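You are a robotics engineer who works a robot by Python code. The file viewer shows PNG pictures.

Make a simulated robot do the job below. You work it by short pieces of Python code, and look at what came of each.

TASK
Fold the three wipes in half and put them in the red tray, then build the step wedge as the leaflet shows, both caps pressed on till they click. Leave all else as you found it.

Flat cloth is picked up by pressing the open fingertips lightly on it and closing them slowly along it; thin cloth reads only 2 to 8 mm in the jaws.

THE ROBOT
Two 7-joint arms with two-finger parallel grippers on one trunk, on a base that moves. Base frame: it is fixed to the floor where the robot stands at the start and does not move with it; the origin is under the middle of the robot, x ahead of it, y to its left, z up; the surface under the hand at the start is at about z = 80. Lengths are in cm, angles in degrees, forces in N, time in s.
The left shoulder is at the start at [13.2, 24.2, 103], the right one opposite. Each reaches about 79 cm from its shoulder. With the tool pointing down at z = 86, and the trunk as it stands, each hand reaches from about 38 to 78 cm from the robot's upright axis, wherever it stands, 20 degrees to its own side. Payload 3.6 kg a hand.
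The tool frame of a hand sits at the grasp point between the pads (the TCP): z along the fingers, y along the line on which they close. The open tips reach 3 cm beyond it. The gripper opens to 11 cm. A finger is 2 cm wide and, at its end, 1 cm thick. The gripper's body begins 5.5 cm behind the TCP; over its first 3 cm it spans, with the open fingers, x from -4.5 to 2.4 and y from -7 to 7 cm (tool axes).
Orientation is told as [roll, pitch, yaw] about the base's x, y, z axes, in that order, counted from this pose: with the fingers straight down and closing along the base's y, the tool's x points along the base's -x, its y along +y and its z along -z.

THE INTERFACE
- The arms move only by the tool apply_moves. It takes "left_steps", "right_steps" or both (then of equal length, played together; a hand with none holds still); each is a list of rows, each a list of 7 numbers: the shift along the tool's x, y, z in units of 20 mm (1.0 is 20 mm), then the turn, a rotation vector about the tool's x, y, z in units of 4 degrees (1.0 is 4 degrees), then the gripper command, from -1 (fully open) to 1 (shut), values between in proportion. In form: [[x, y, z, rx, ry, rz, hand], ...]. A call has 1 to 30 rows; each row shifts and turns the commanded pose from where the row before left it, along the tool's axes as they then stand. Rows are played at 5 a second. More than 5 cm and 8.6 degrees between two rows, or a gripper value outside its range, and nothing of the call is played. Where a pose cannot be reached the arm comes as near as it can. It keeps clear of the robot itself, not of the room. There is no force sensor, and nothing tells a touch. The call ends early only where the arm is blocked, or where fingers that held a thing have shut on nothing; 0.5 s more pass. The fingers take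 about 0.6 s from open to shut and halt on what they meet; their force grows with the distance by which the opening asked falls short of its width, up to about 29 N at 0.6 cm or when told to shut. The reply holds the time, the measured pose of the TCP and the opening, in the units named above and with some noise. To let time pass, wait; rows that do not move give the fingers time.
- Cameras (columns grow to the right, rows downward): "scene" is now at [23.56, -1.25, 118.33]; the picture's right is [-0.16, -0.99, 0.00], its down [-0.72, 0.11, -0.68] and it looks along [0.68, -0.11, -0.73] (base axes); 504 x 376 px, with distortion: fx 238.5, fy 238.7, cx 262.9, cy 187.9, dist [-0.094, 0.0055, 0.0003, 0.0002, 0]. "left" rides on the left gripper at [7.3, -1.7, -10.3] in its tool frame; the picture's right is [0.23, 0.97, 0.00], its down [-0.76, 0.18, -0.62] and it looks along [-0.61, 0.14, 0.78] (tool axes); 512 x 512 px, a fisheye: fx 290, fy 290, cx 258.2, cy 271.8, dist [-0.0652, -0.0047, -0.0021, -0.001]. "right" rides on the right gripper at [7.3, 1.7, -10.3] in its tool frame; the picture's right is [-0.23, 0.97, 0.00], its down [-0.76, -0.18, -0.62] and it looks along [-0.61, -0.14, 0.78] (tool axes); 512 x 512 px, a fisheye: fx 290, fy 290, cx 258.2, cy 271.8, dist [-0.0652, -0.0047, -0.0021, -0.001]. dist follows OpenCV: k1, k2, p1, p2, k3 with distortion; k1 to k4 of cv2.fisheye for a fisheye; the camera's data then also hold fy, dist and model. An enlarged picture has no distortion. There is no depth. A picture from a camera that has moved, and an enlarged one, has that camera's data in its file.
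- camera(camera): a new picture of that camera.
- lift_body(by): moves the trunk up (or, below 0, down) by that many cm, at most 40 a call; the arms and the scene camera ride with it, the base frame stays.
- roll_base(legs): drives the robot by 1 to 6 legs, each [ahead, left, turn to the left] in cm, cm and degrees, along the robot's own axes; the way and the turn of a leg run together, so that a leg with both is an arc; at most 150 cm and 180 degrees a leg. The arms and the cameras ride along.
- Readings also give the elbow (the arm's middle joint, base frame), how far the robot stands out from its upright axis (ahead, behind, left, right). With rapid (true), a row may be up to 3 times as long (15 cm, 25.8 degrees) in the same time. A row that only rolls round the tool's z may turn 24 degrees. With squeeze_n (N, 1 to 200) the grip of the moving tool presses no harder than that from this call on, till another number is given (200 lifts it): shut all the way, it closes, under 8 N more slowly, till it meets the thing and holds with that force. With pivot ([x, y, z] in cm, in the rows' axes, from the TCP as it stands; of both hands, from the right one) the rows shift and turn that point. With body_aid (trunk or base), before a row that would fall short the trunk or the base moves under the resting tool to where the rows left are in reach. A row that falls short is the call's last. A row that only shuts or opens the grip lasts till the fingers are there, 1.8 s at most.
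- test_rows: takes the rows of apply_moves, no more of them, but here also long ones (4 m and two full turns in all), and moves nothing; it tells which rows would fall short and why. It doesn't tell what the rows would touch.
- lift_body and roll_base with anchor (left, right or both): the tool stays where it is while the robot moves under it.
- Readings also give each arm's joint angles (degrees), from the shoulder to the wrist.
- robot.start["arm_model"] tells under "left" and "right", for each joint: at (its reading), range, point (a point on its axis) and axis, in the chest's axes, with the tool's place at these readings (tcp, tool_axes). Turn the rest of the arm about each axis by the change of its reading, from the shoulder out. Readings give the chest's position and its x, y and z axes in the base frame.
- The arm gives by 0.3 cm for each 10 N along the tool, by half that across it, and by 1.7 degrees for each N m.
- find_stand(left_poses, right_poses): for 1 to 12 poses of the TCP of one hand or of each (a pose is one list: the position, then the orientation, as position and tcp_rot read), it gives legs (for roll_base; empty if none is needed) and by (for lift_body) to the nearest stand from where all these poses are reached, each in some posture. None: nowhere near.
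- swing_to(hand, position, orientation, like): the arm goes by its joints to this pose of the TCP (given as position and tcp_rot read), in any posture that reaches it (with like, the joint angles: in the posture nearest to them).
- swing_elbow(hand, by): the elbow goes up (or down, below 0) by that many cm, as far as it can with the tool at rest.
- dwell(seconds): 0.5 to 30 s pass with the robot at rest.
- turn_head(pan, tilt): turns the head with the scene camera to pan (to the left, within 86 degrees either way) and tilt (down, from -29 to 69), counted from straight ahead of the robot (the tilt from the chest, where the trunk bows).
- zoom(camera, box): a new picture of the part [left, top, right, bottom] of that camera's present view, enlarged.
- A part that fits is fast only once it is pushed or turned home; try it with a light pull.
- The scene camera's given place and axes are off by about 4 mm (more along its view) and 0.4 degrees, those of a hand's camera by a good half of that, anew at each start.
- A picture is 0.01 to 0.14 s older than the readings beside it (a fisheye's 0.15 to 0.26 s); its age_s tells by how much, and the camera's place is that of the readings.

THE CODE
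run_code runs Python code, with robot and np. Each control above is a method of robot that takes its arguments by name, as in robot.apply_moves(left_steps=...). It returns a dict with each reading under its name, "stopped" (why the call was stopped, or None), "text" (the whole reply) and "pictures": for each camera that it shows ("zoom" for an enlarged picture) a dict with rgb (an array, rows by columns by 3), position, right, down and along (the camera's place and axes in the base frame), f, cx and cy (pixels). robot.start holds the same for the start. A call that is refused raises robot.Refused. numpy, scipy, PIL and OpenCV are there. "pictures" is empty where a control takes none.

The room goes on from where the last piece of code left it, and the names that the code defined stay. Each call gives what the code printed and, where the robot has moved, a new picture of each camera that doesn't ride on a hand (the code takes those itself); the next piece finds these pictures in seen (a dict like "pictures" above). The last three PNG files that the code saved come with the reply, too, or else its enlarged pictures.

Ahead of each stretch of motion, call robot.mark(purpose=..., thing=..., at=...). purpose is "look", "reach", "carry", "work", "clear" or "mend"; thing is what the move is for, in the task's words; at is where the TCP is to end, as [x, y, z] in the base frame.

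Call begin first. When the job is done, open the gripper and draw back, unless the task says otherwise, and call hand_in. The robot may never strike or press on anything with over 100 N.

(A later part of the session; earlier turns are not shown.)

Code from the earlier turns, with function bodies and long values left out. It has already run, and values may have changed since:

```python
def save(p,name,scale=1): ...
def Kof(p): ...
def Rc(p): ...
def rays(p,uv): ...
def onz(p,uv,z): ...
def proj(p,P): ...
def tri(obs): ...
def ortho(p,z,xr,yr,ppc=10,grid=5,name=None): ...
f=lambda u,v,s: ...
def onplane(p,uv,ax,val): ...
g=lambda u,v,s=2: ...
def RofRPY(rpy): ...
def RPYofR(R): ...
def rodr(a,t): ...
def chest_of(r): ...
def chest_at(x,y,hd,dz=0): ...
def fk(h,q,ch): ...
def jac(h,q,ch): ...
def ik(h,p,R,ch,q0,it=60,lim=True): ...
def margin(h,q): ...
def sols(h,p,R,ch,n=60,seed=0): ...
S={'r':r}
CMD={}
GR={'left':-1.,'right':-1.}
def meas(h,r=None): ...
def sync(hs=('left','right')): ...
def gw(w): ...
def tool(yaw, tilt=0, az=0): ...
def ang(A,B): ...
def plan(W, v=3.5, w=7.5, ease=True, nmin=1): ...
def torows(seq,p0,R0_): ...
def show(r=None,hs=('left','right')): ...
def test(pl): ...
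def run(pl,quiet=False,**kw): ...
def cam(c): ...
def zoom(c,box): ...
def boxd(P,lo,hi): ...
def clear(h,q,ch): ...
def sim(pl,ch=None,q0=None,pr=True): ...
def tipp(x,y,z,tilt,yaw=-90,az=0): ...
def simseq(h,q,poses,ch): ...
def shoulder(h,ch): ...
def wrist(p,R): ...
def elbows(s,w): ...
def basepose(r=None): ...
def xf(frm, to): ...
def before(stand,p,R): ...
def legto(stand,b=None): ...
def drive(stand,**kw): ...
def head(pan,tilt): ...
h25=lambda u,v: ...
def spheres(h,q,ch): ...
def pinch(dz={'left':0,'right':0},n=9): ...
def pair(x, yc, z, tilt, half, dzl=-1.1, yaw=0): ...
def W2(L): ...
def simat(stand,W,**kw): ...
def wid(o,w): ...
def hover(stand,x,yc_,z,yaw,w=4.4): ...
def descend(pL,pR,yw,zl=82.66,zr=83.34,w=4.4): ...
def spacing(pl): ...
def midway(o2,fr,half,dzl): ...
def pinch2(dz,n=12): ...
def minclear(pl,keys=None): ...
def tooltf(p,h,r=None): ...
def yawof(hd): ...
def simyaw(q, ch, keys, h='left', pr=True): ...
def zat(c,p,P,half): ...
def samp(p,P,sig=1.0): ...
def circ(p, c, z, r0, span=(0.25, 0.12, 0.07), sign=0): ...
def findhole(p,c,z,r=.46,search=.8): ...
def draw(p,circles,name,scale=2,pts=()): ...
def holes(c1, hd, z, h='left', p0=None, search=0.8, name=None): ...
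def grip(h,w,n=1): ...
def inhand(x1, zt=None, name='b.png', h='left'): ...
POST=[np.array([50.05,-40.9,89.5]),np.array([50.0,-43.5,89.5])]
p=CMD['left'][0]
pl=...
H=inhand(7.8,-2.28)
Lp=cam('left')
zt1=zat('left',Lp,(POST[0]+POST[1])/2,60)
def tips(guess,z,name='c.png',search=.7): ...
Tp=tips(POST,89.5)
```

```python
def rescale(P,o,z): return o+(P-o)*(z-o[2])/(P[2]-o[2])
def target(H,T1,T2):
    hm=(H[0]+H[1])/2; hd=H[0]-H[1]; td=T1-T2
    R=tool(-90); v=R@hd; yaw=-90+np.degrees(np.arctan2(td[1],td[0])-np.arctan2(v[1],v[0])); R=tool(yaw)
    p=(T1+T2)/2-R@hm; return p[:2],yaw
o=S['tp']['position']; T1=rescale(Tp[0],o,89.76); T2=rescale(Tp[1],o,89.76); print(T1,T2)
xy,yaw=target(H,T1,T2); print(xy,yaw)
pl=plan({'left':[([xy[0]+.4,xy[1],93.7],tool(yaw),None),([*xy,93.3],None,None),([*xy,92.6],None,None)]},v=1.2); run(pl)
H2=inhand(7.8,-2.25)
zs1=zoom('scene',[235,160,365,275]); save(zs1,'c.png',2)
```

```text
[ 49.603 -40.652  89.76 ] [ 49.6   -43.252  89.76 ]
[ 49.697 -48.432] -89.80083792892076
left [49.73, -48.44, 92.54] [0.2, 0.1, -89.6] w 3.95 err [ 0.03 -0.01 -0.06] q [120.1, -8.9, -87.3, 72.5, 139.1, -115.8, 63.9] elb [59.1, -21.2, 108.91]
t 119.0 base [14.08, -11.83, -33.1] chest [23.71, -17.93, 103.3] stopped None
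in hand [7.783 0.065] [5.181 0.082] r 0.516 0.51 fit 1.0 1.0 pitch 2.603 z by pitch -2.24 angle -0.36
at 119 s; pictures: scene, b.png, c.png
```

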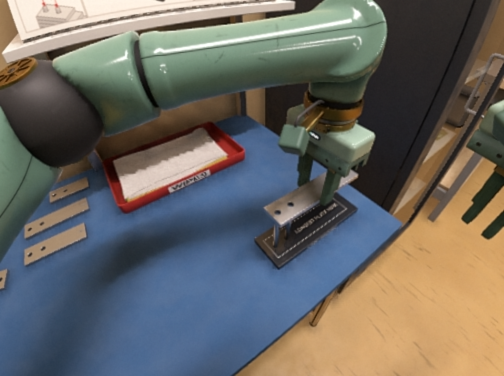

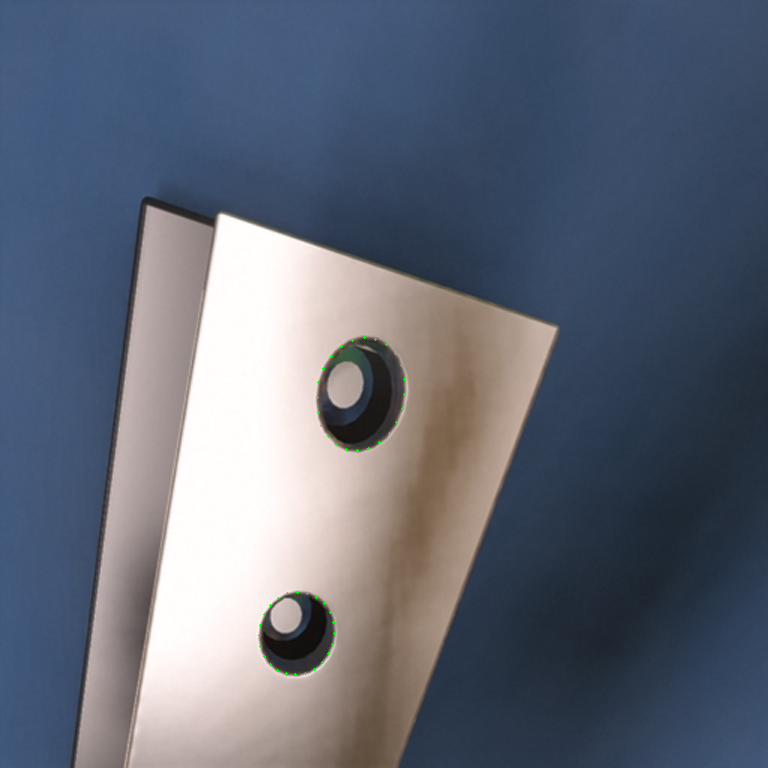

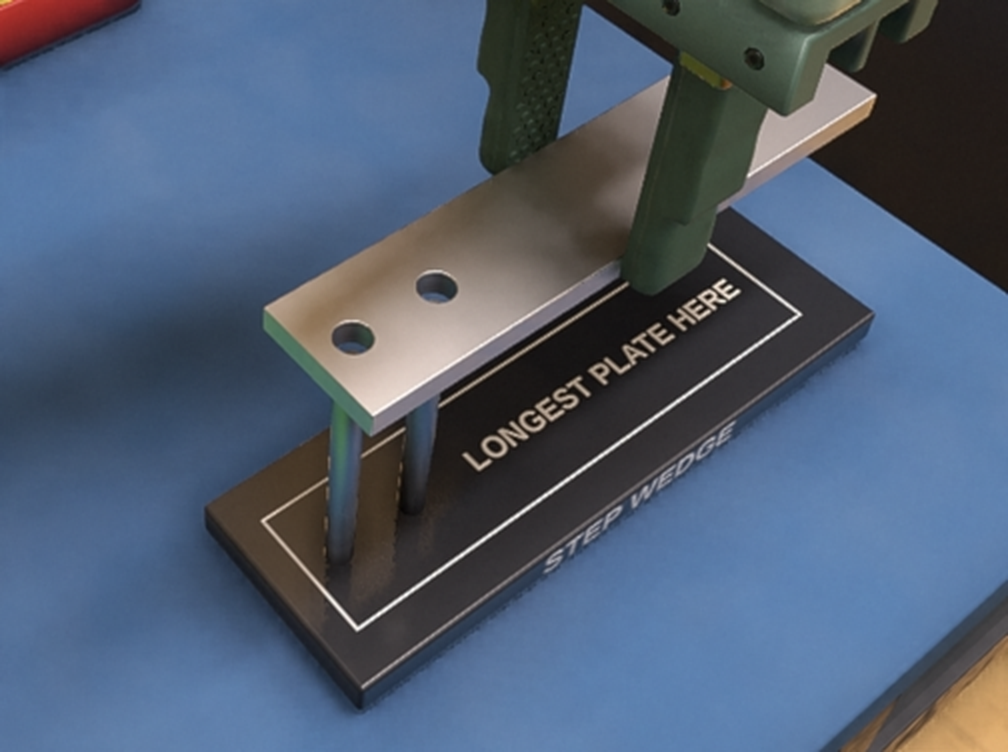

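```python
Tq=tips([T1,T2],89.76,search=.25)
P,R=meas('left'); print('holes now',P+R@H2[0],P+R@H2[1])
xy2,yaw2=target(H2,Tq[0],Tq[1]); print(xy2,yaw2)
xy2=xy2-(P-CMD['left'][0])[:2]*.5
assert np.linalg.norm(xy2-xy)<.25
pl=plan({'left':[([*xy2,91.8],tool((yaw+yaw2)/2),None),([*xy2,84.8],None,None)]},v=1.0); run(pl)
H2=inhand(7.8,-2.25)
save(zoom('scene',[235,160,365,275]),'c.png',2)
```

```text
tips [ 49.47  -40.577] [ 49.477 -43.153] r 0.218 0.216 fit 1.0 1.0 pitch 2.576 z by pitch 89.64 hd 90.17
holes now [ 49.618 -40.653  90.303] [ 49.62  -43.256  90.299]
[ 49.607 -48.346] -89.46858864626132
left [49.62, -48.34, 84.75] [0.1, 0.0, -89.7] w 3.95 err [ 0.03  0.   -0.05] q [111.0, -8.2, -90.9, 75.8, 127.5, -108.7, 62.1] elb [59.89, -21.29, 104.0]
t 121.2 base [14.08, -11.84, -33.1] chest [23.71, -17.93, 103.3] stopped None
in hand [7.781 0.071] [5.174 0.093] r 0.513 0.51 fit 0.58 0.67 pitch 2.607 z by pitch -2.22 angle -0.47
at 121 s; pictures: scene, b.png, c.png
```

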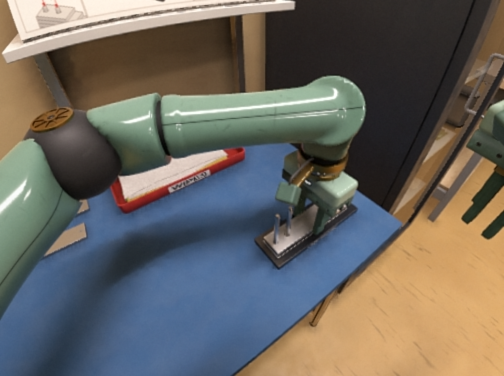

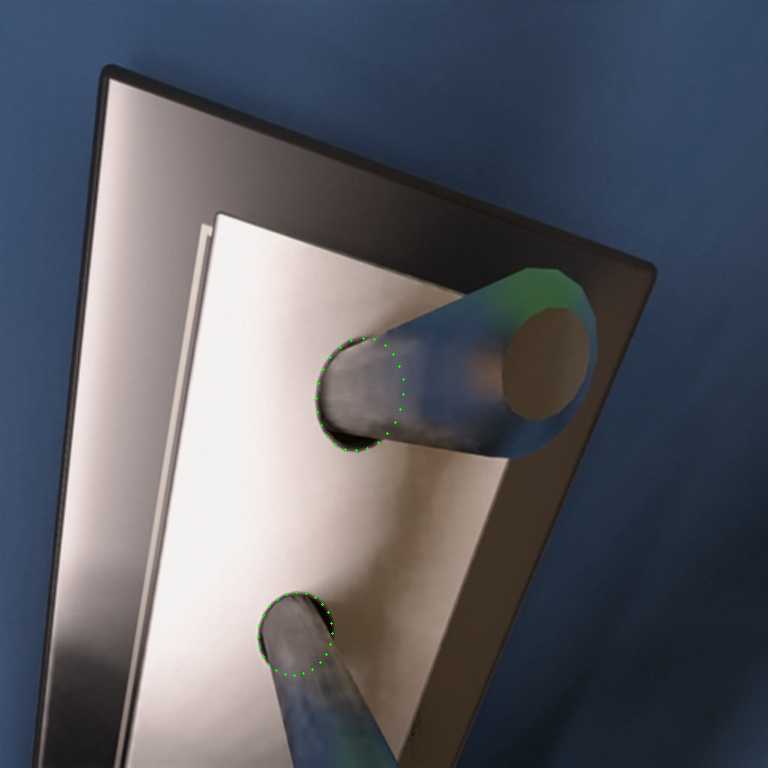

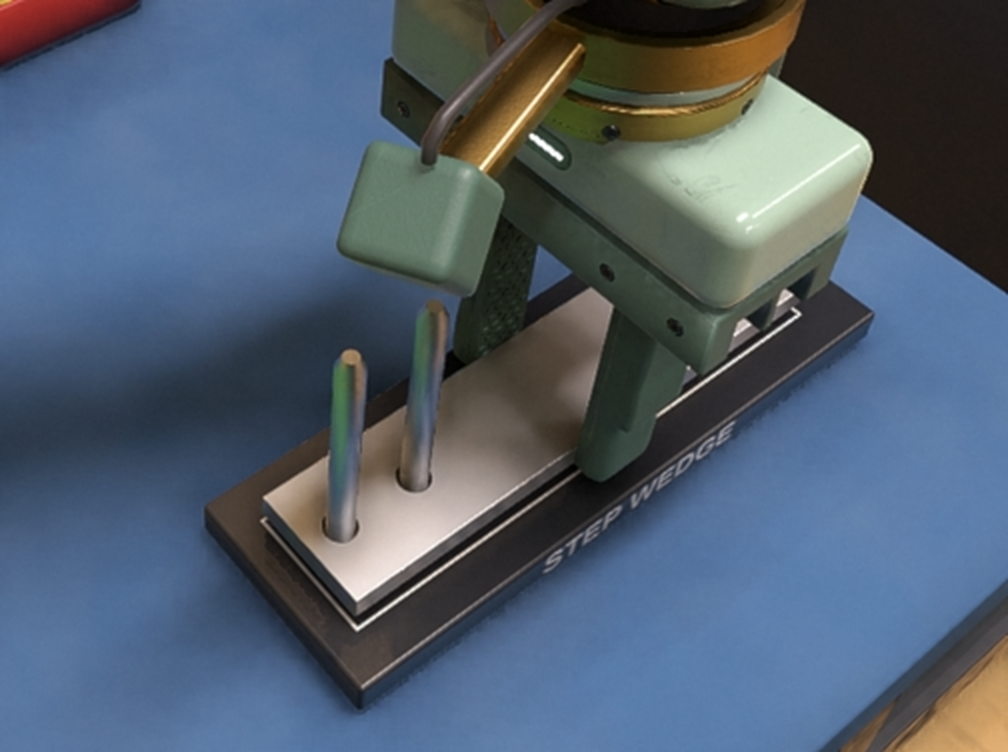

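```python
run(plan({'left':[([*xy2,84.1],None,None)]},v=.35))
save(zoom('scene',[245,195,325,270]),'c.png',2)
H2=inhand(7.8,-2.25)
```

```text
left [49.65, -48.38, 84.32] [0.0, -0.3, -89.7] w 3.95 err [ 0.06 -0.04  0.22] q [110.3, -8.1, -90.9, 75.9, 126.4, -108.1, 61.7] elb [60.01, -21.21, 103.61]
t 122.2 base [14.08, -11.84, -33.1] chest [23.68, -17.93, 103.31] stopped None
in hand [7.777 0.065] [5.168 0.086] r 0.52 0.51 fit 0.72 0.67 pitch 2.609 z by pitch -2.2 angle -0.46
at 122 s; pictures: scene, c.png, b.png
```

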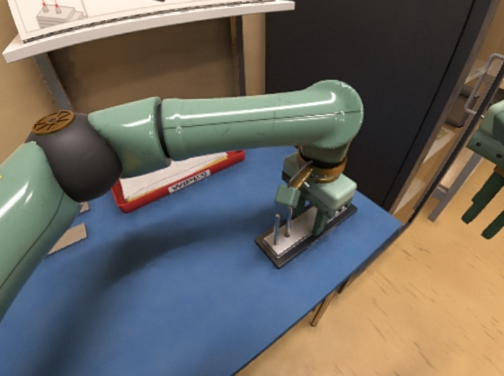

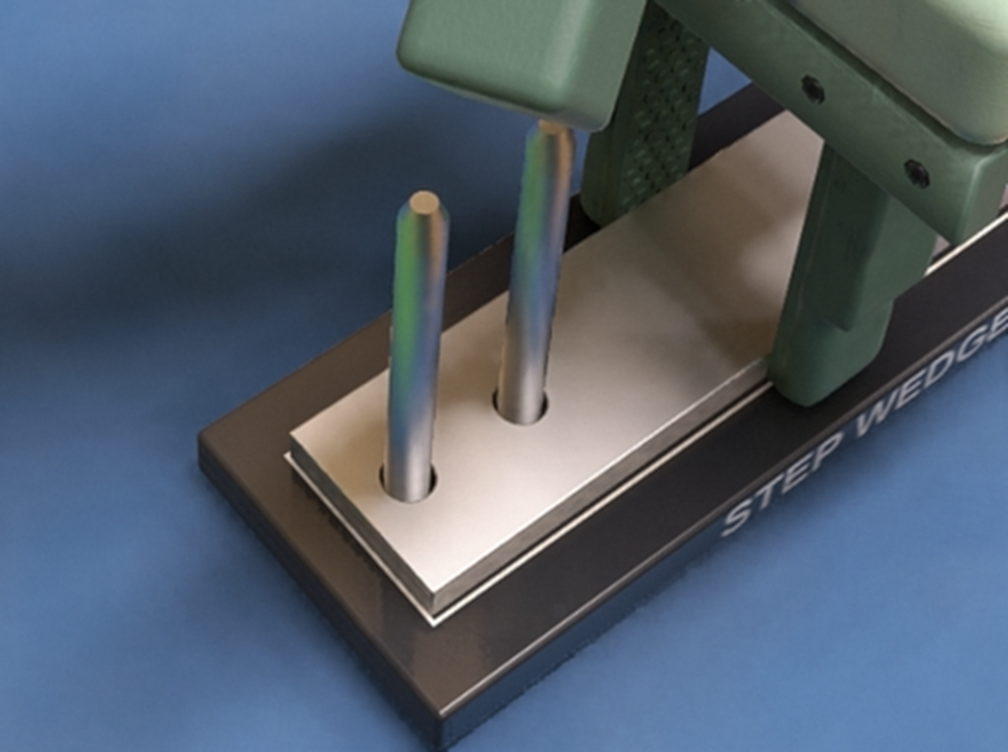

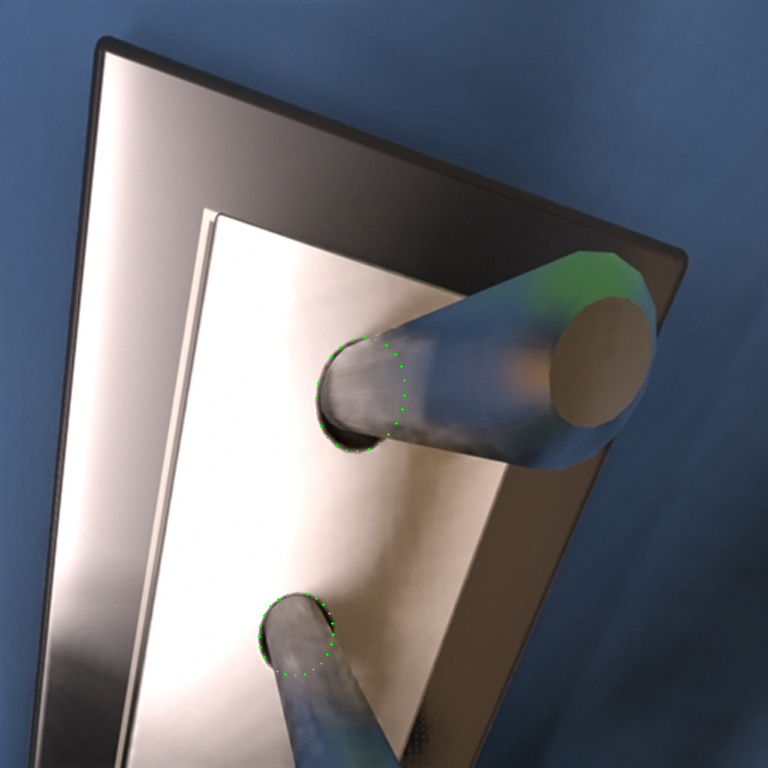

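```python
SEAT={1:84.35}; POST=[np.array([49.5,-40.58,89.7]),np.array([49.5,-43.18,89.7])]
PL={2:(74.5,11.1,-100.5),3:(92.0,23.0,-90.3),4:(82.5,-7.3,89.5),5:(75.3,-6.5,88),6:(90.3,7.7,-96),7:(90.3,-10.8,88.5),8:(73.8,28.3,119),9:(72.6,41.3,-90)}
LEN={k:18-1.5*(k-1) for k in range(1,10)}
def curyaw(h='left'):
    x=CMD[h][1][:,0]; return yawof(np.degrees(np.arctan2(x[1],x[0])))
def way_out(goal,yw,w,zclear,tilt=0,zmid=93.):
    p=CMD['left'][0]; y0=curyaw(); goal=np.array(goal,float)
    a=np.array([p[0],p[1],zclear]); b=np.array([p[0]+7,p[1]+3.5,max(zclear+.8,90.)]); c=np.array([min(66,goal[0]-6),min(-14,goal[1]-12),zmid]); d=goal+np.r_[(c-goal)[:2]*min(1,7/np.linalg.norm((c-goal)[:2])),3.2]
    L=np.cumsum([np.linalg.norm(b-a),np.linalg.norm(c-b),np.linalg.norm(d-c),np.linalg.norm(goal-d)]); fr=(L-L[0]*.8)/(L[-1]-L[0]*.8-3); fr=np.minimum(fr,1)
    return [(a,None,None)]+[(q,tool(y0+(yw-y0)*s,tilt*s),w) for q,s in zip([b,c,d,goal],fr)]
def prepend_open(pl,w):
    p,R=CMD['left']; pl['left']=[(p,R,gw(w)),(p,R,gw(w))]+pl['left']; return pl
def leave(goal,yw,w,zclear,wopen=5.6,**kw):
    g0=GR['left']; GR['left']=gw(wopen)
    try: pl=plan({'left':way_out(goal,yw,w,zclear,**kw)},v=3.6,w=7.6)
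    finally: GR['left']=g0
    return pl
x,y,hd=PL[2]
pl=leave([x,y,85.3],yawof(hd),6,86.8); test(pl); sim(pl); print([p.round(1) for p,_,_ in pl['left']][::3])
```

```text
27 rows: every row is in reach
 sim left q [ 145.  104. -117.  114.  131. -127.  169.] elb [52. 29. 99.] minmargin 0 err 0.0 {'shelf': 4.5, 'posts': 4.1}
[array([ 49.6, -48.3,  85.9]), array([ 56.7, -44.7,  90. ]), array([ 60. , -38.4,  91.3]), array([ 62.2, -30.9,  92.2]), array([ 63.8, -22.7,  92.8]), array([ 65.7, -14.9,  93. ]), array([68. , -7.9, 92.3]), array([70.4, -0.9, 90.3]), array([73.2,  7.2, 87.4])]
at 122 s; pictures: scene
```

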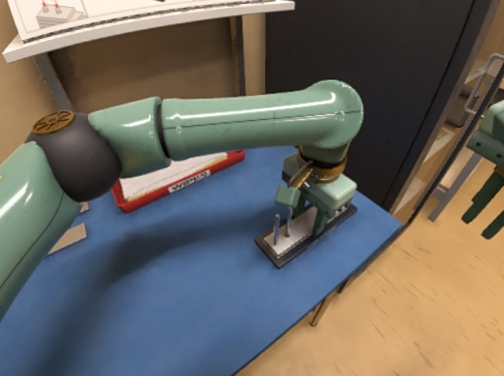

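```python
def way_out(goal,yw,w,zclear,tilt=0,zmid=93.):
    p=CMD['left'][0]; y0=curyaw(); goal=np.array(goal,float)
    a=np.array([p[0],p[1],zclear]); b=np.array([p[0]+7,p[1]+3.5,max(zclear+.8,90.)]); c=np.array([min(66,goal[0]-6),min(-16,goal[1]-12),zmid]); d=goal+np.r_[(c-goal)[:2]*min(1,7/np.linalg.norm((c-goal)[:2])),3.2]
    L=np.cumsum([np.linalg.norm(b-a),np.linalg.norm(c-b),np.linalg.norm(d-c),np.linalg.norm(goal-d)]); fr=(L-L[0]*.8)/(L[-1]-L[0]*.8)
    return [(a,None,None)]+[(q,tool(y0+(yw-y0)*s,tilt*s),w) for q,s in zip([b,c,d,goal],fr)]
def go_next(k,thing,goal,yw,w,zclear,wopen=5.6,dry=False,**kw):
    pl=leave(goal,yw,w,zclear,wopen,**kw); r=test(pl); sim(pl)
    if dry or 'every row' not in r['text']: return pl
    robot.mark(purpose='clear',thing=k,at=[float(CMD['left'][0][0]),float(CMD['left'][0][1]),float(zclear)])
    grip('left',wopen)
    robot.mark(purpose='reach',thing=thing,at=[float(v) for v in goal])
    run(pl)
def endhole(k):
    x,y,hd=PL[k]; return np.array([x,y])+(LEN[k]/2-1.1)*np.array([np.cos(np.radians(hd)),np.sin(np.radians(hd))])
def look_plate(k):
    p0=cam('left'); save(p0,'a.png',1.5)
    a,b,hd,ok,zc_=holes(endhole(k),PL[k][2],80.75,p0=p0,search=1.1,name='b.png')
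    cen=a-(a-b)/np.linalg.norm(a-b)*(LEN[k]/2-1.1); print('centre',cen,'hd',hd)
    return cen,hd,ok,zc_
go_next('plate 1','plate 2',[x,y,85.3],yawof(hd),6,86.8)
M=look_plate(2); save(zoom('scene',[245,180,365,275]),'c.png',1.5)
```

```text
26 rows: every row is in reach
 sim left q [ 150.  104. -121.  114.  132. -129.  171.] elb [53. 29. 98.] minmargin 1 err 0.0 {'shelf': 3.9, 'posts': 4.2}
left [49.64, -48.39, 84.17] [-0.1, -0.3, -89.7] w 5.63 err [ 0.05 -0.05  0.07] q [110.1, -8.1, -91.0, 75.9, 126.3, -108.0, 61.7] elb [60.0, -21.2, 103.5]
t 122.7 base [14.08, -11.83, -33.1] chest [23.69, -17.91, 103.3] stopped None
left [74.47, 11.13, 85.27] [-0.1, 0.1, 79.8] w 5.95 err [-0.03  0.03 -0.03] q [141.7, 103.6, -114.0, 114.6, 130.8, -125.4, 169.2] elb [52.39, 29.19, 99.11]
t 128.5 base [14.08, -11.83, -33.1] chest [23.7, -17.88, 103.32] stopped None
holes [73.593  3.596] [74.041  6.149] r 0.513 0.51 fit 1.0 1.0 pitch 2.591 z by pitch 80.7 hd -99.96
centre [74.83  10.639] hd -99.96481188220916
at 129 s; pictures: scene, a.png, b.png, c.png
```

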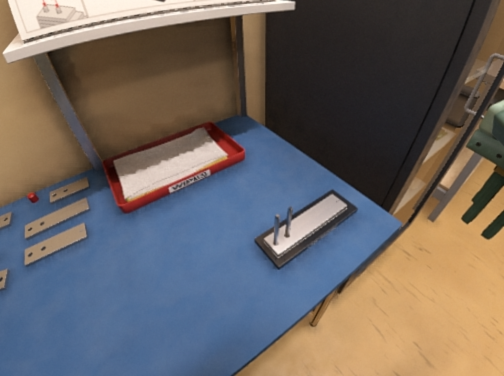

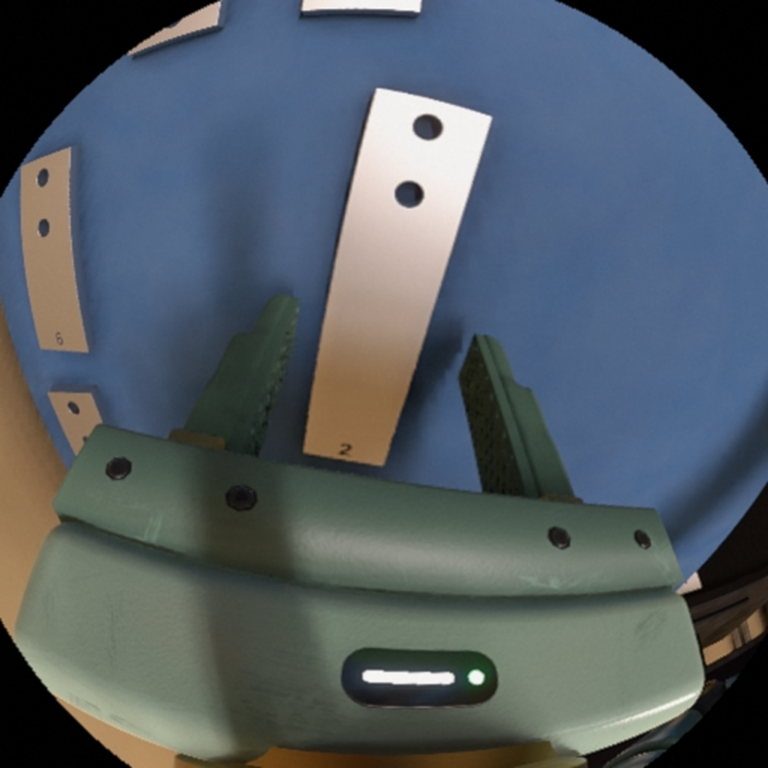

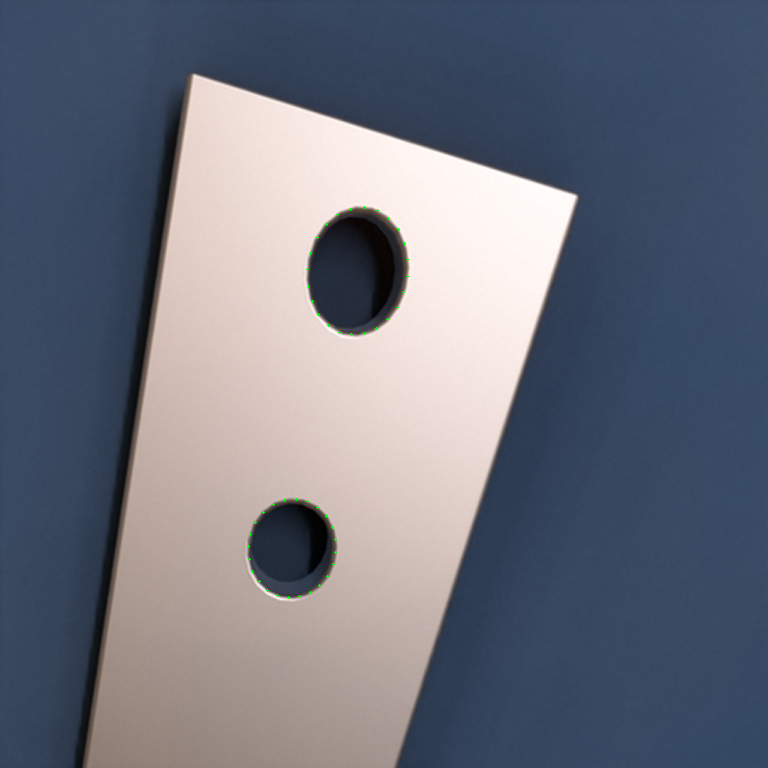

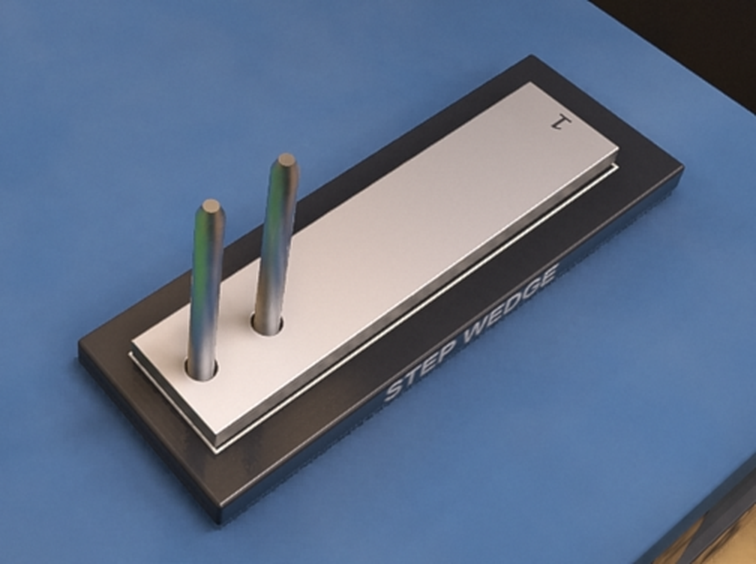

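```python
def take(k,M,z=None,off=(0,0),w=5.3):
    cen,hd,ok,zc_=M; assert ok>.7
    z=z or float(np.clip(zc_+2.3,82.9,83.2)); xy=cen+np.array(off)
    robot.mark(purpose='reach',thing='plate %d'%k,at=[float(xy[0]),float(xy[1]),z])
    r=run(plan({'left':[([*xy,84.1],tool(yawof(hd)),None),([*xy,z],None,w)]},v=1.2))
    e=meas('left')[0]-CMD['left'][0]; assert e[2]<.2,'touch'
    r=grip('left',0); assert 3.8<r['left_gripper_width']<4.1
def way_in(goal,yw,zmid=94.5):
    p=CMD['left'][0]; y0=curyaw(); goal=np.array(goal,float)
    a=np.array([p[0]-.15,p[1],86.3]); c=np.array([min(65,p[0]-6),min(-17,p[1]-12),zmid]); b=np.r_[p[:2]+(c-p)[:2]*min(1,7/np.linalg.norm((c-p)[:2])),89.5]; d=np.array([goal[0]+2.2,goal[1]+6,goal[2]+.7])
    L=np.cumsum([np.linalg.norm(b-a),np.linalg.norm(c-b),np.linalg.norm(d-c),np.linalg.norm(goal-d)]); fr=np.minimum(1,L/(L[-1]-2))
    return [(a,None,None)]+[(q,tool(y0+(yw-y0)*s),None) for q,s in zip([b,c,d,goal],fr)]
def bring(k,side=3.6,x1=None,**kw):
    x1=x1 or LEN[k]/2-1.1; goal=[POST[0][0]+.1+side,POST[0][1]-x1,93.8]
    pl=plan({'left':way_in(goal,-89.7,**kw)},v=3.5,w=7.4); r=test(pl); sim(pl); assert 'every row' in r['text']
    robot.mark(purpose='carry',thing='plate %d'%k,at=[POST[0][0]+.1,float(goal[1]),84.35+.8*(k-1)])
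    run(pl)
    H=inhand(x1,-2.22); T=tips(POST,89.7)
    xy,yaw=target(H,T[0],T[1]); print('target',xy,yaw)
    return H,T,xy,yaw
take(2,M)
B=bring(2)
```

```text
left [74.84, 10.65, 82.97] [0.1, 0.0, 80.3] w 5.35 err [ 0.01  0.01 -0.03] q [140.7, 102.9, -117.9, 114.0, 125.3, -118.5, 165.8] elb [52.6, 29.1, 99.19]
t 129.6 base [14.08, -11.83, -33.1] chest [23.7, -17.89, 103.31] stopped None
left [74.83, 10.69, 83.01] [0.1, 0.0, 80.3] w 3.95 err [-0.    0.05  0.01] q [140.6, 102.8, -117.8, 113.9, 125.4, -118.5, 165.8] elb [52.71, 29.1, 99.22]
t 130.2 base [14.08, -11.83, -33.1] chest [23.67, -17.87, 103.32] stopped None
26 rows: every row is in reach
 sim left q [ 116.   -6.  -81.   71.  139. -125.   65.] elb [ 60. -20. 107.] minmargin 2 err 0.0 {'shelf': 4.4}
left [53.22, -47.72, 93.75] [0.2, 0.1, -89.6] w 3.95 err [ 0.02  0.01 -0.05] q [116.4, -6.1, -80.7, 71.0, 138.7, -125.5, 65.6] elb [60.51, -20.29, 107.3]
t 136.0 base [14.08, -11.83, -33.1] chest [23.73, -17.93, 103.26] stopped None
in hand [7.108 0.114] [4.515 0.114] r 0.513 0.509 fit 1.0 1.0 pitch 2.593 z by pitch -2.25 angle 0.01
tips [ 49.567 -40.598] [ 49.569 -43.217] r 0.225 0.225 fit 1.0 1.0 pitch 2.619 z by pitch 89.81 hd 90.05
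target [ 49.686 -47.719] -89.96224769856312
at 136 s; pictures: scene, b.png, c.png
```

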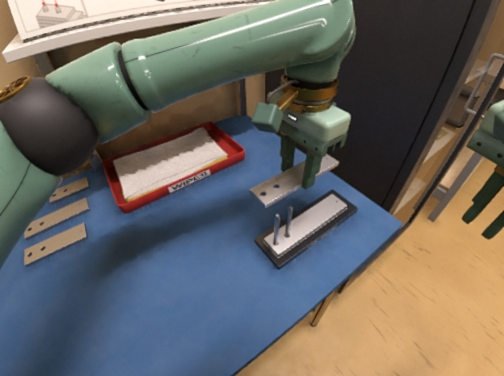

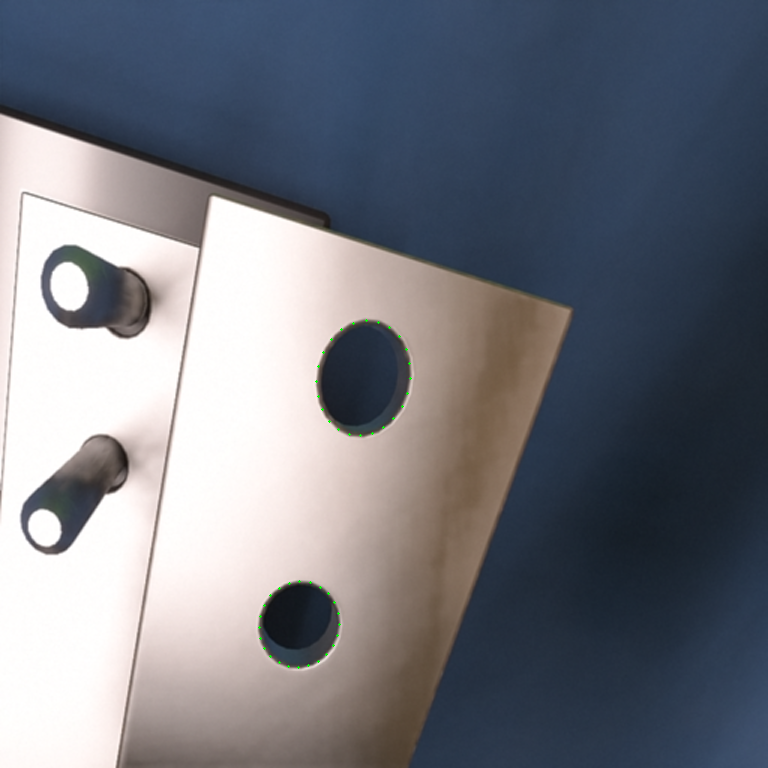

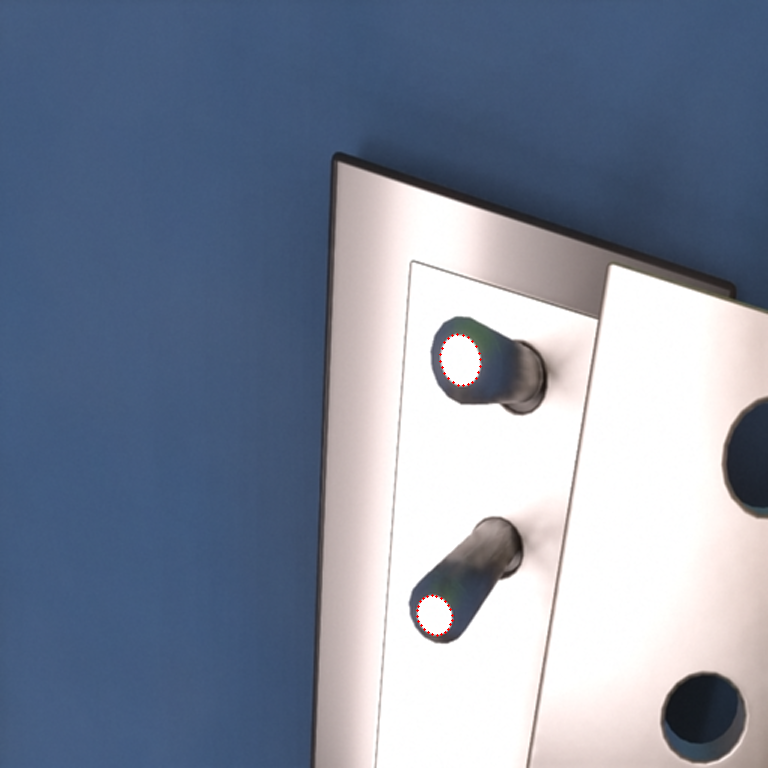

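```python
CORR=np.array([-.06,.05])
def insert(k,B,seat=None):
    H,T,xy,yaw=B; xy=xy+CORR; seat=seat or 84.35+.8*(k-1); assert H[2]>.6 and T[2]>.6
    zmid=max(91.9,seat+.6)
    run(plan({'left':[([xy[0]+.4,xy[1],93.6],tool(yaw),None),([*xy,93.2],None,None),([*xy,zmid],None,None)]},v=1.1))
    e=meas('left')[0]-CMD['left'][0]; H2=inhand(H[0][0],-2.22,name='a.png')
    assert e[2]<.15 and np.linalg.norm(H2[0]-H[0])<.12,'caught'
    run(plan({'left':[([*xy,seat+.5],None,None),([*xy,seat-.15],None,None)]},v=1.0))
    inhand(H[0][0],-2.22); save(zoom('scene',[240,185,340,275]),'c.png',1.6)
    SEAT[k]=meas('left')[0][2]; print('seat',SEAT)
insert(2,B)
```

```text
left [49.63, -47.72, 91.87] [0.1, 0.1, -90.1] w 3.95 err [ 0.   -0.05 -0.03] q [114.4, -8.0, -81.0, 75.6, 136.5, -123.5, 70.1] elb [60.0, -21.12, 106.11]
t 137.8 base [14.08, -11.83, -33.1] chest [23.76, -17.96, 103.16] stopped None
in hand [7.129 0.117] [4.535 0.117] r 0.512 0.508 fit 1.0 1.0 pitch 2.594 z by pitch -2.25 angle 0.0
left [49.69, -47.72, 85.14] [-0.1, 0.1, -89.9] w 3.95 err [ 0.06 -0.05  0.14] q [105.9, -7.3, -83.8, 77.8, 125.9, -118.0, 67.5] elb [60.39, -20.89, 101.48]
t 139.6 base [14.08, -11.83, -33.1] chest [23.74, -17.95, 103.17] stopped None
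in hand [7.1   0.105] [4.504 0.112] r 0.515 0.512 fit 0.65 0.74 pitch 2.596 z by pitch -2.24 angle -0.15
seat {1: 84.35, 2: np.float64(85.14)}
at 140 s; pictures: scene, a.png, b.png, c.png
```

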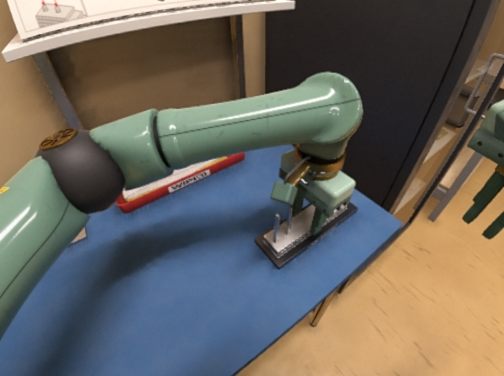

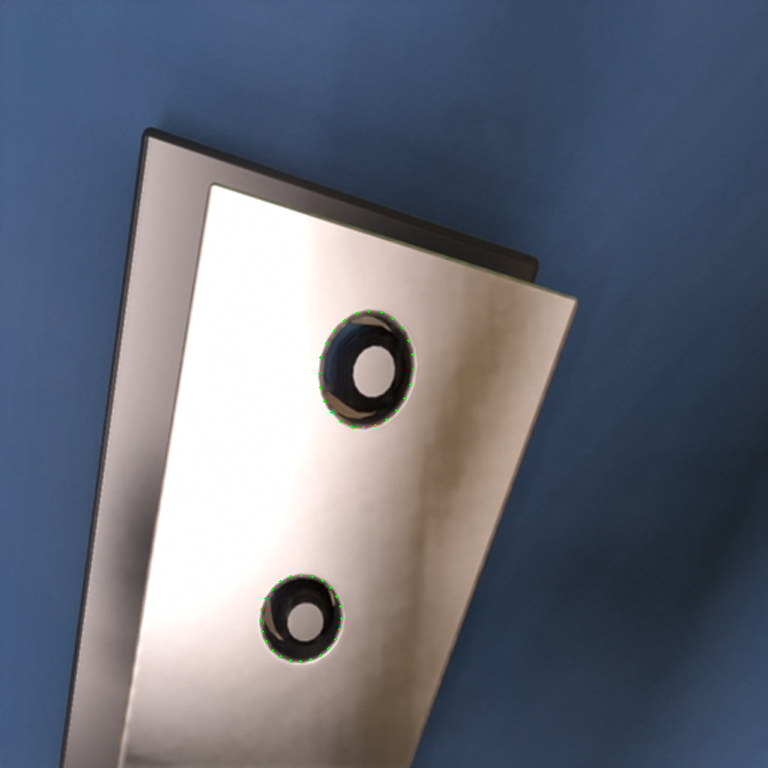

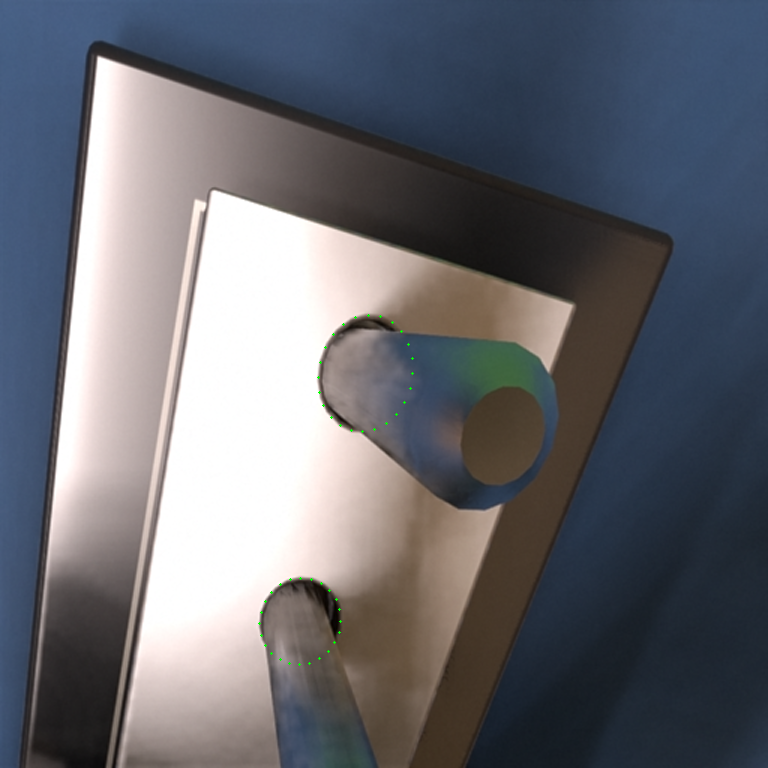

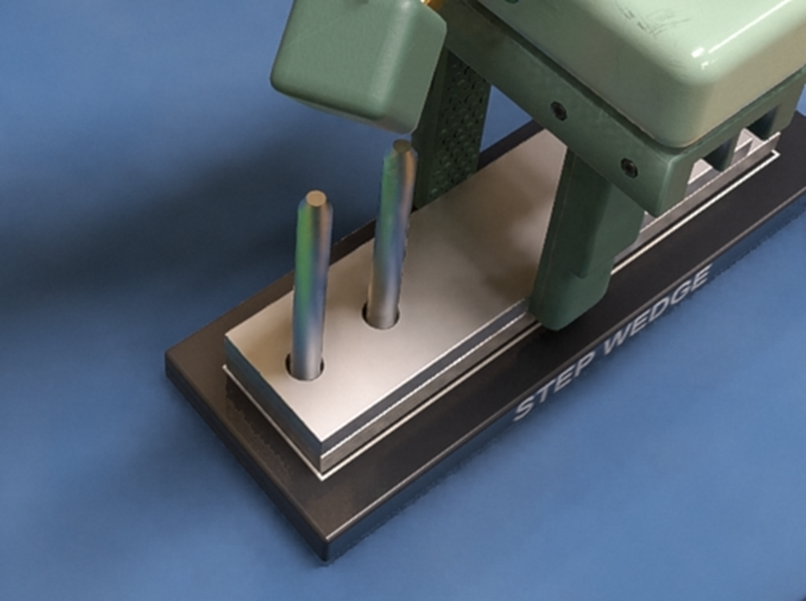

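```python
go_next('plate 2','plate 3',[90.7,23.0,85.3],yawof(PL[3][2]),7.8,87.5)
M=look_plate(3); save(zoom('scene',[245,180,365,275]),'c.png',1.5)
```

```text
28 rows: every row is in reach
 sim left q [ 125.   80. -108.   51.  129. -110.  129.] elb [ 62.  22. 104.] minmargin 16 err 0.0 {'shelf': 3.6, 'wall': -0.1, 'posts': 4.3}
left [49.67, -47.69, 84.96] [-0.2, 0.2, -89.9] w 5.63 err [ 0.04 -0.02 -0.04] q [105.7, -7.3, -83.9, 77.9, 125.7, -117.9, 67.5] elb [60.4, -20.9, 101.3]
t 140.2 base [14.08, -11.84, -33.1] chest [23.76, -17.96, 103.16] stopped None
left [90.71, 23.09, 85.27] [-0.3, 0.0, 89.6] w 7.8 err [ 0.01  0.09 -0.03] q [122.4, 80.0, -104.8, 51.7, 128.1, -109.9, 129.3] elb [61.6, 22.42, 103.91]
t 146.8 base [14.08, -11.83, -33.1] chest [23.73, -17.89, 103.29] stopped None
holes [92.285 16.258] [92.283 18.833] r 0.481 0.478 fit 1.0 1.0 pitch 2.575 z by pitch 80.61 hd -89.95
centre [92.279 22.658] hd -89.94598305481102
at 147 s; pictures: scene, a.png, b.png, c.png
```

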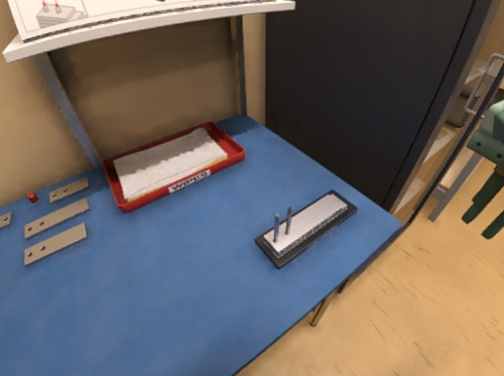

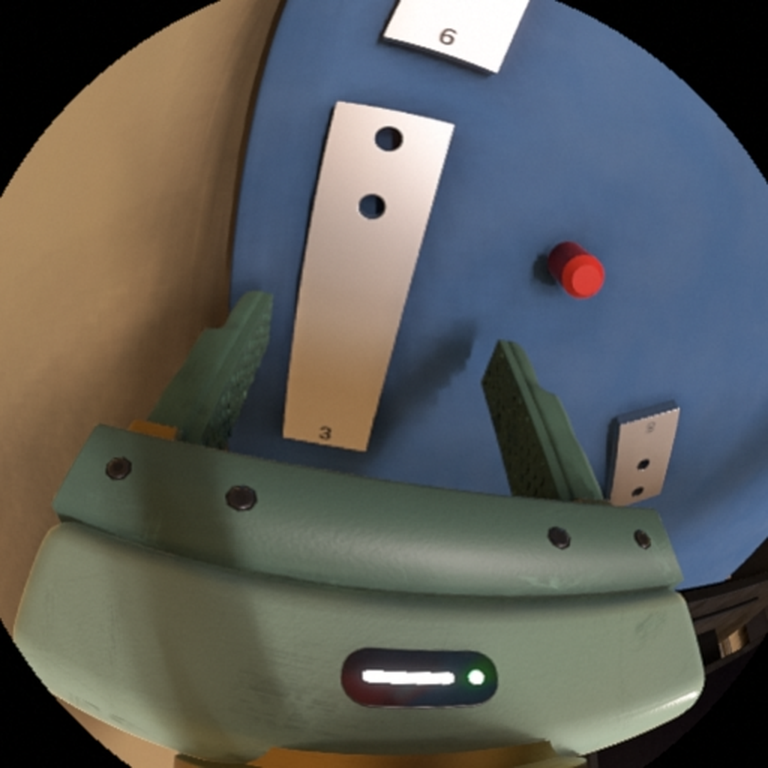

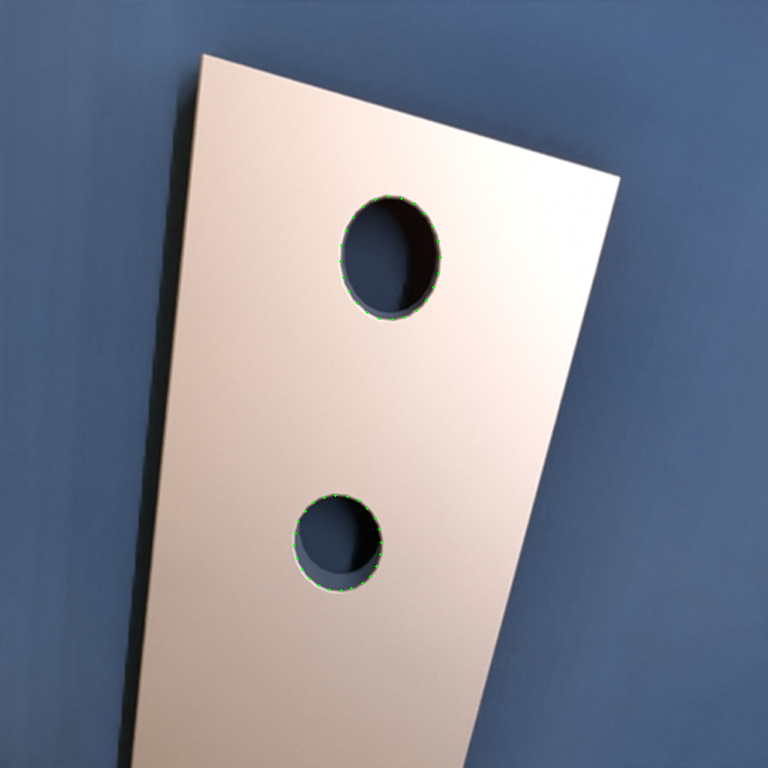

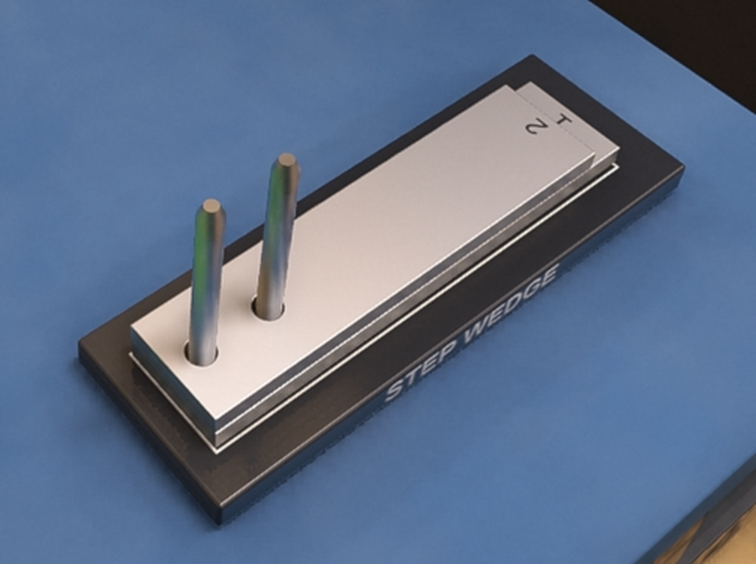

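```python
Lq=cam('left'); print('table edge',onz(Lq,[g(233,230,1.5),g(262,80,1.5)],79.85))
capA_view=zat('left',Lq,[83.8,20,81],40)
def take(k,M,z=None,off=(0,0),w=5.3,n=1):
    cen,hd,ok,zc_=M; assert ok>.7
    z=z or float(np.clip(zc_+2.33,82.95,83.2)); xy=cen+np.array(off)
    robot.mark(purpose='reach',thing='plate %d'%k,at=[float(xy[0]),float(xy[1]),z])
    r=run(plan({'left':[([*xy,84.1],tool(yawof(hd)),None),([*xy,z],None,w)]},v=1.2))
    e=meas('left')[0]-CMD['left'][0]; assert e[2]<.2,'touch'
    if n==1: r=grip('left',0)
    else:
        p,R=CMD['left']; r=run({'left':[(p,R,gw(x)) for x in list(np.linspace(w,4.1,n+1)[1:])+[0]]})
    assert 3.8<r['left_gripper_width']<4.1
take(3,M,off=(-1.3,0),w=7.8,n=3)
H=inhand(6.4,-2.22,name='a.png'); assert abs(H[0][1])<.3
B=bring(3)
```

```text
table edge [[97.419 20.748 79.85 ]
 [97.292 14.485 79.85 ]]
left [91.08, 22.67, 82.87] [-0.2, 0.0, 90.1] w 7.8 err [ 0.1   0.01 -0.08] q [118.2, 79.0, -105.4, 50.7, 128.0, -104.5, 127.1] elb [62.0, 21.91, 103.41]
t 148.0 base [14.08, -11.83, -33.1] chest [23.73, -17.89, 103.29] stopped None
left [91.04, 22.7, 82.89] [-0.1, 0.0, 90.0] w 3.95 err [ 0.06  0.04 -0.06] q [118.2, 79.0, -105.3, 50.8, 128.0, -104.7, 127.3] elb [62.0, 22.01, 103.4]
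t 150.1 base [14.08, -11.84, -33.1] chest [23.73, -17.88, 103.29] stopped None
in hand [6.472 0.335] [3.87  0.279] r 0.486 0.482 fit 1.0 1.0 pitch 2.602 z by pitch -2.21 angle 1.22
Traceback (most recent call last):
  File "code67", line 15, in <module>
    H=inhand(6.4,-2.22,name='a.png'); assert abs(H[0][1])<.3
                                             ^^^^^^^^^^^^^^^
AssertionError
at 150 s; pictures: scene, a.png
```

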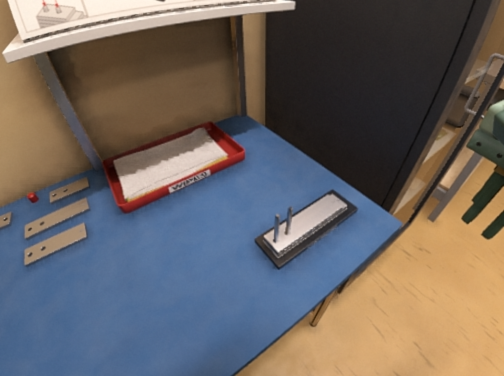

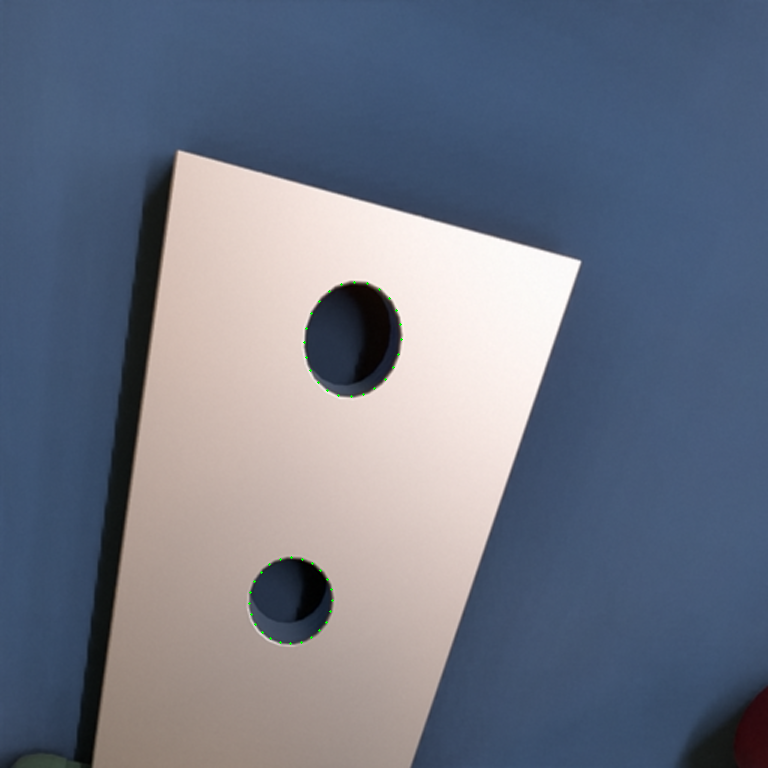

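```python
B=bring(3)
```

```text
27 rows: every row is in reach
 sim left q [ 114.   -5.  -78.   73.  138. -129.   69.] elb [ 61. -20. 106.] minmargin 16 err 0.01 {'shelf': 3.8, 'wall': -0.3}
left [53.34, -47.04, 93.74] [0.0, 0.0, -89.7] w 3.95 err [ 0.14 -0.06 -0.06] q [114.7, -4.9, -78.4, 73.5, 138.6, -128.1, 68.2] elb [61.1, -19.81, 106.52]
t 156.0 base [14.08, -11.83, -33.1] chest [23.74, -17.93, 103.26] stopped None
in hand [6.405 0.263] [3.803 0.211] r 0.489 0.486 fit 1.0 1.0 pitch 2.602 z by pitch -2.21 angle 1.14
tips [ 49.577 -40.628] [ 49.575 -43.248] r 0.225 0.222 fit 1.0 1.0 pitch 2.62 z by pitch 89.81 hd 89.97
target [ 49.708 -47.046] -91.17710645899274
at 156 s; pictures: scene, b.png, c.png
```

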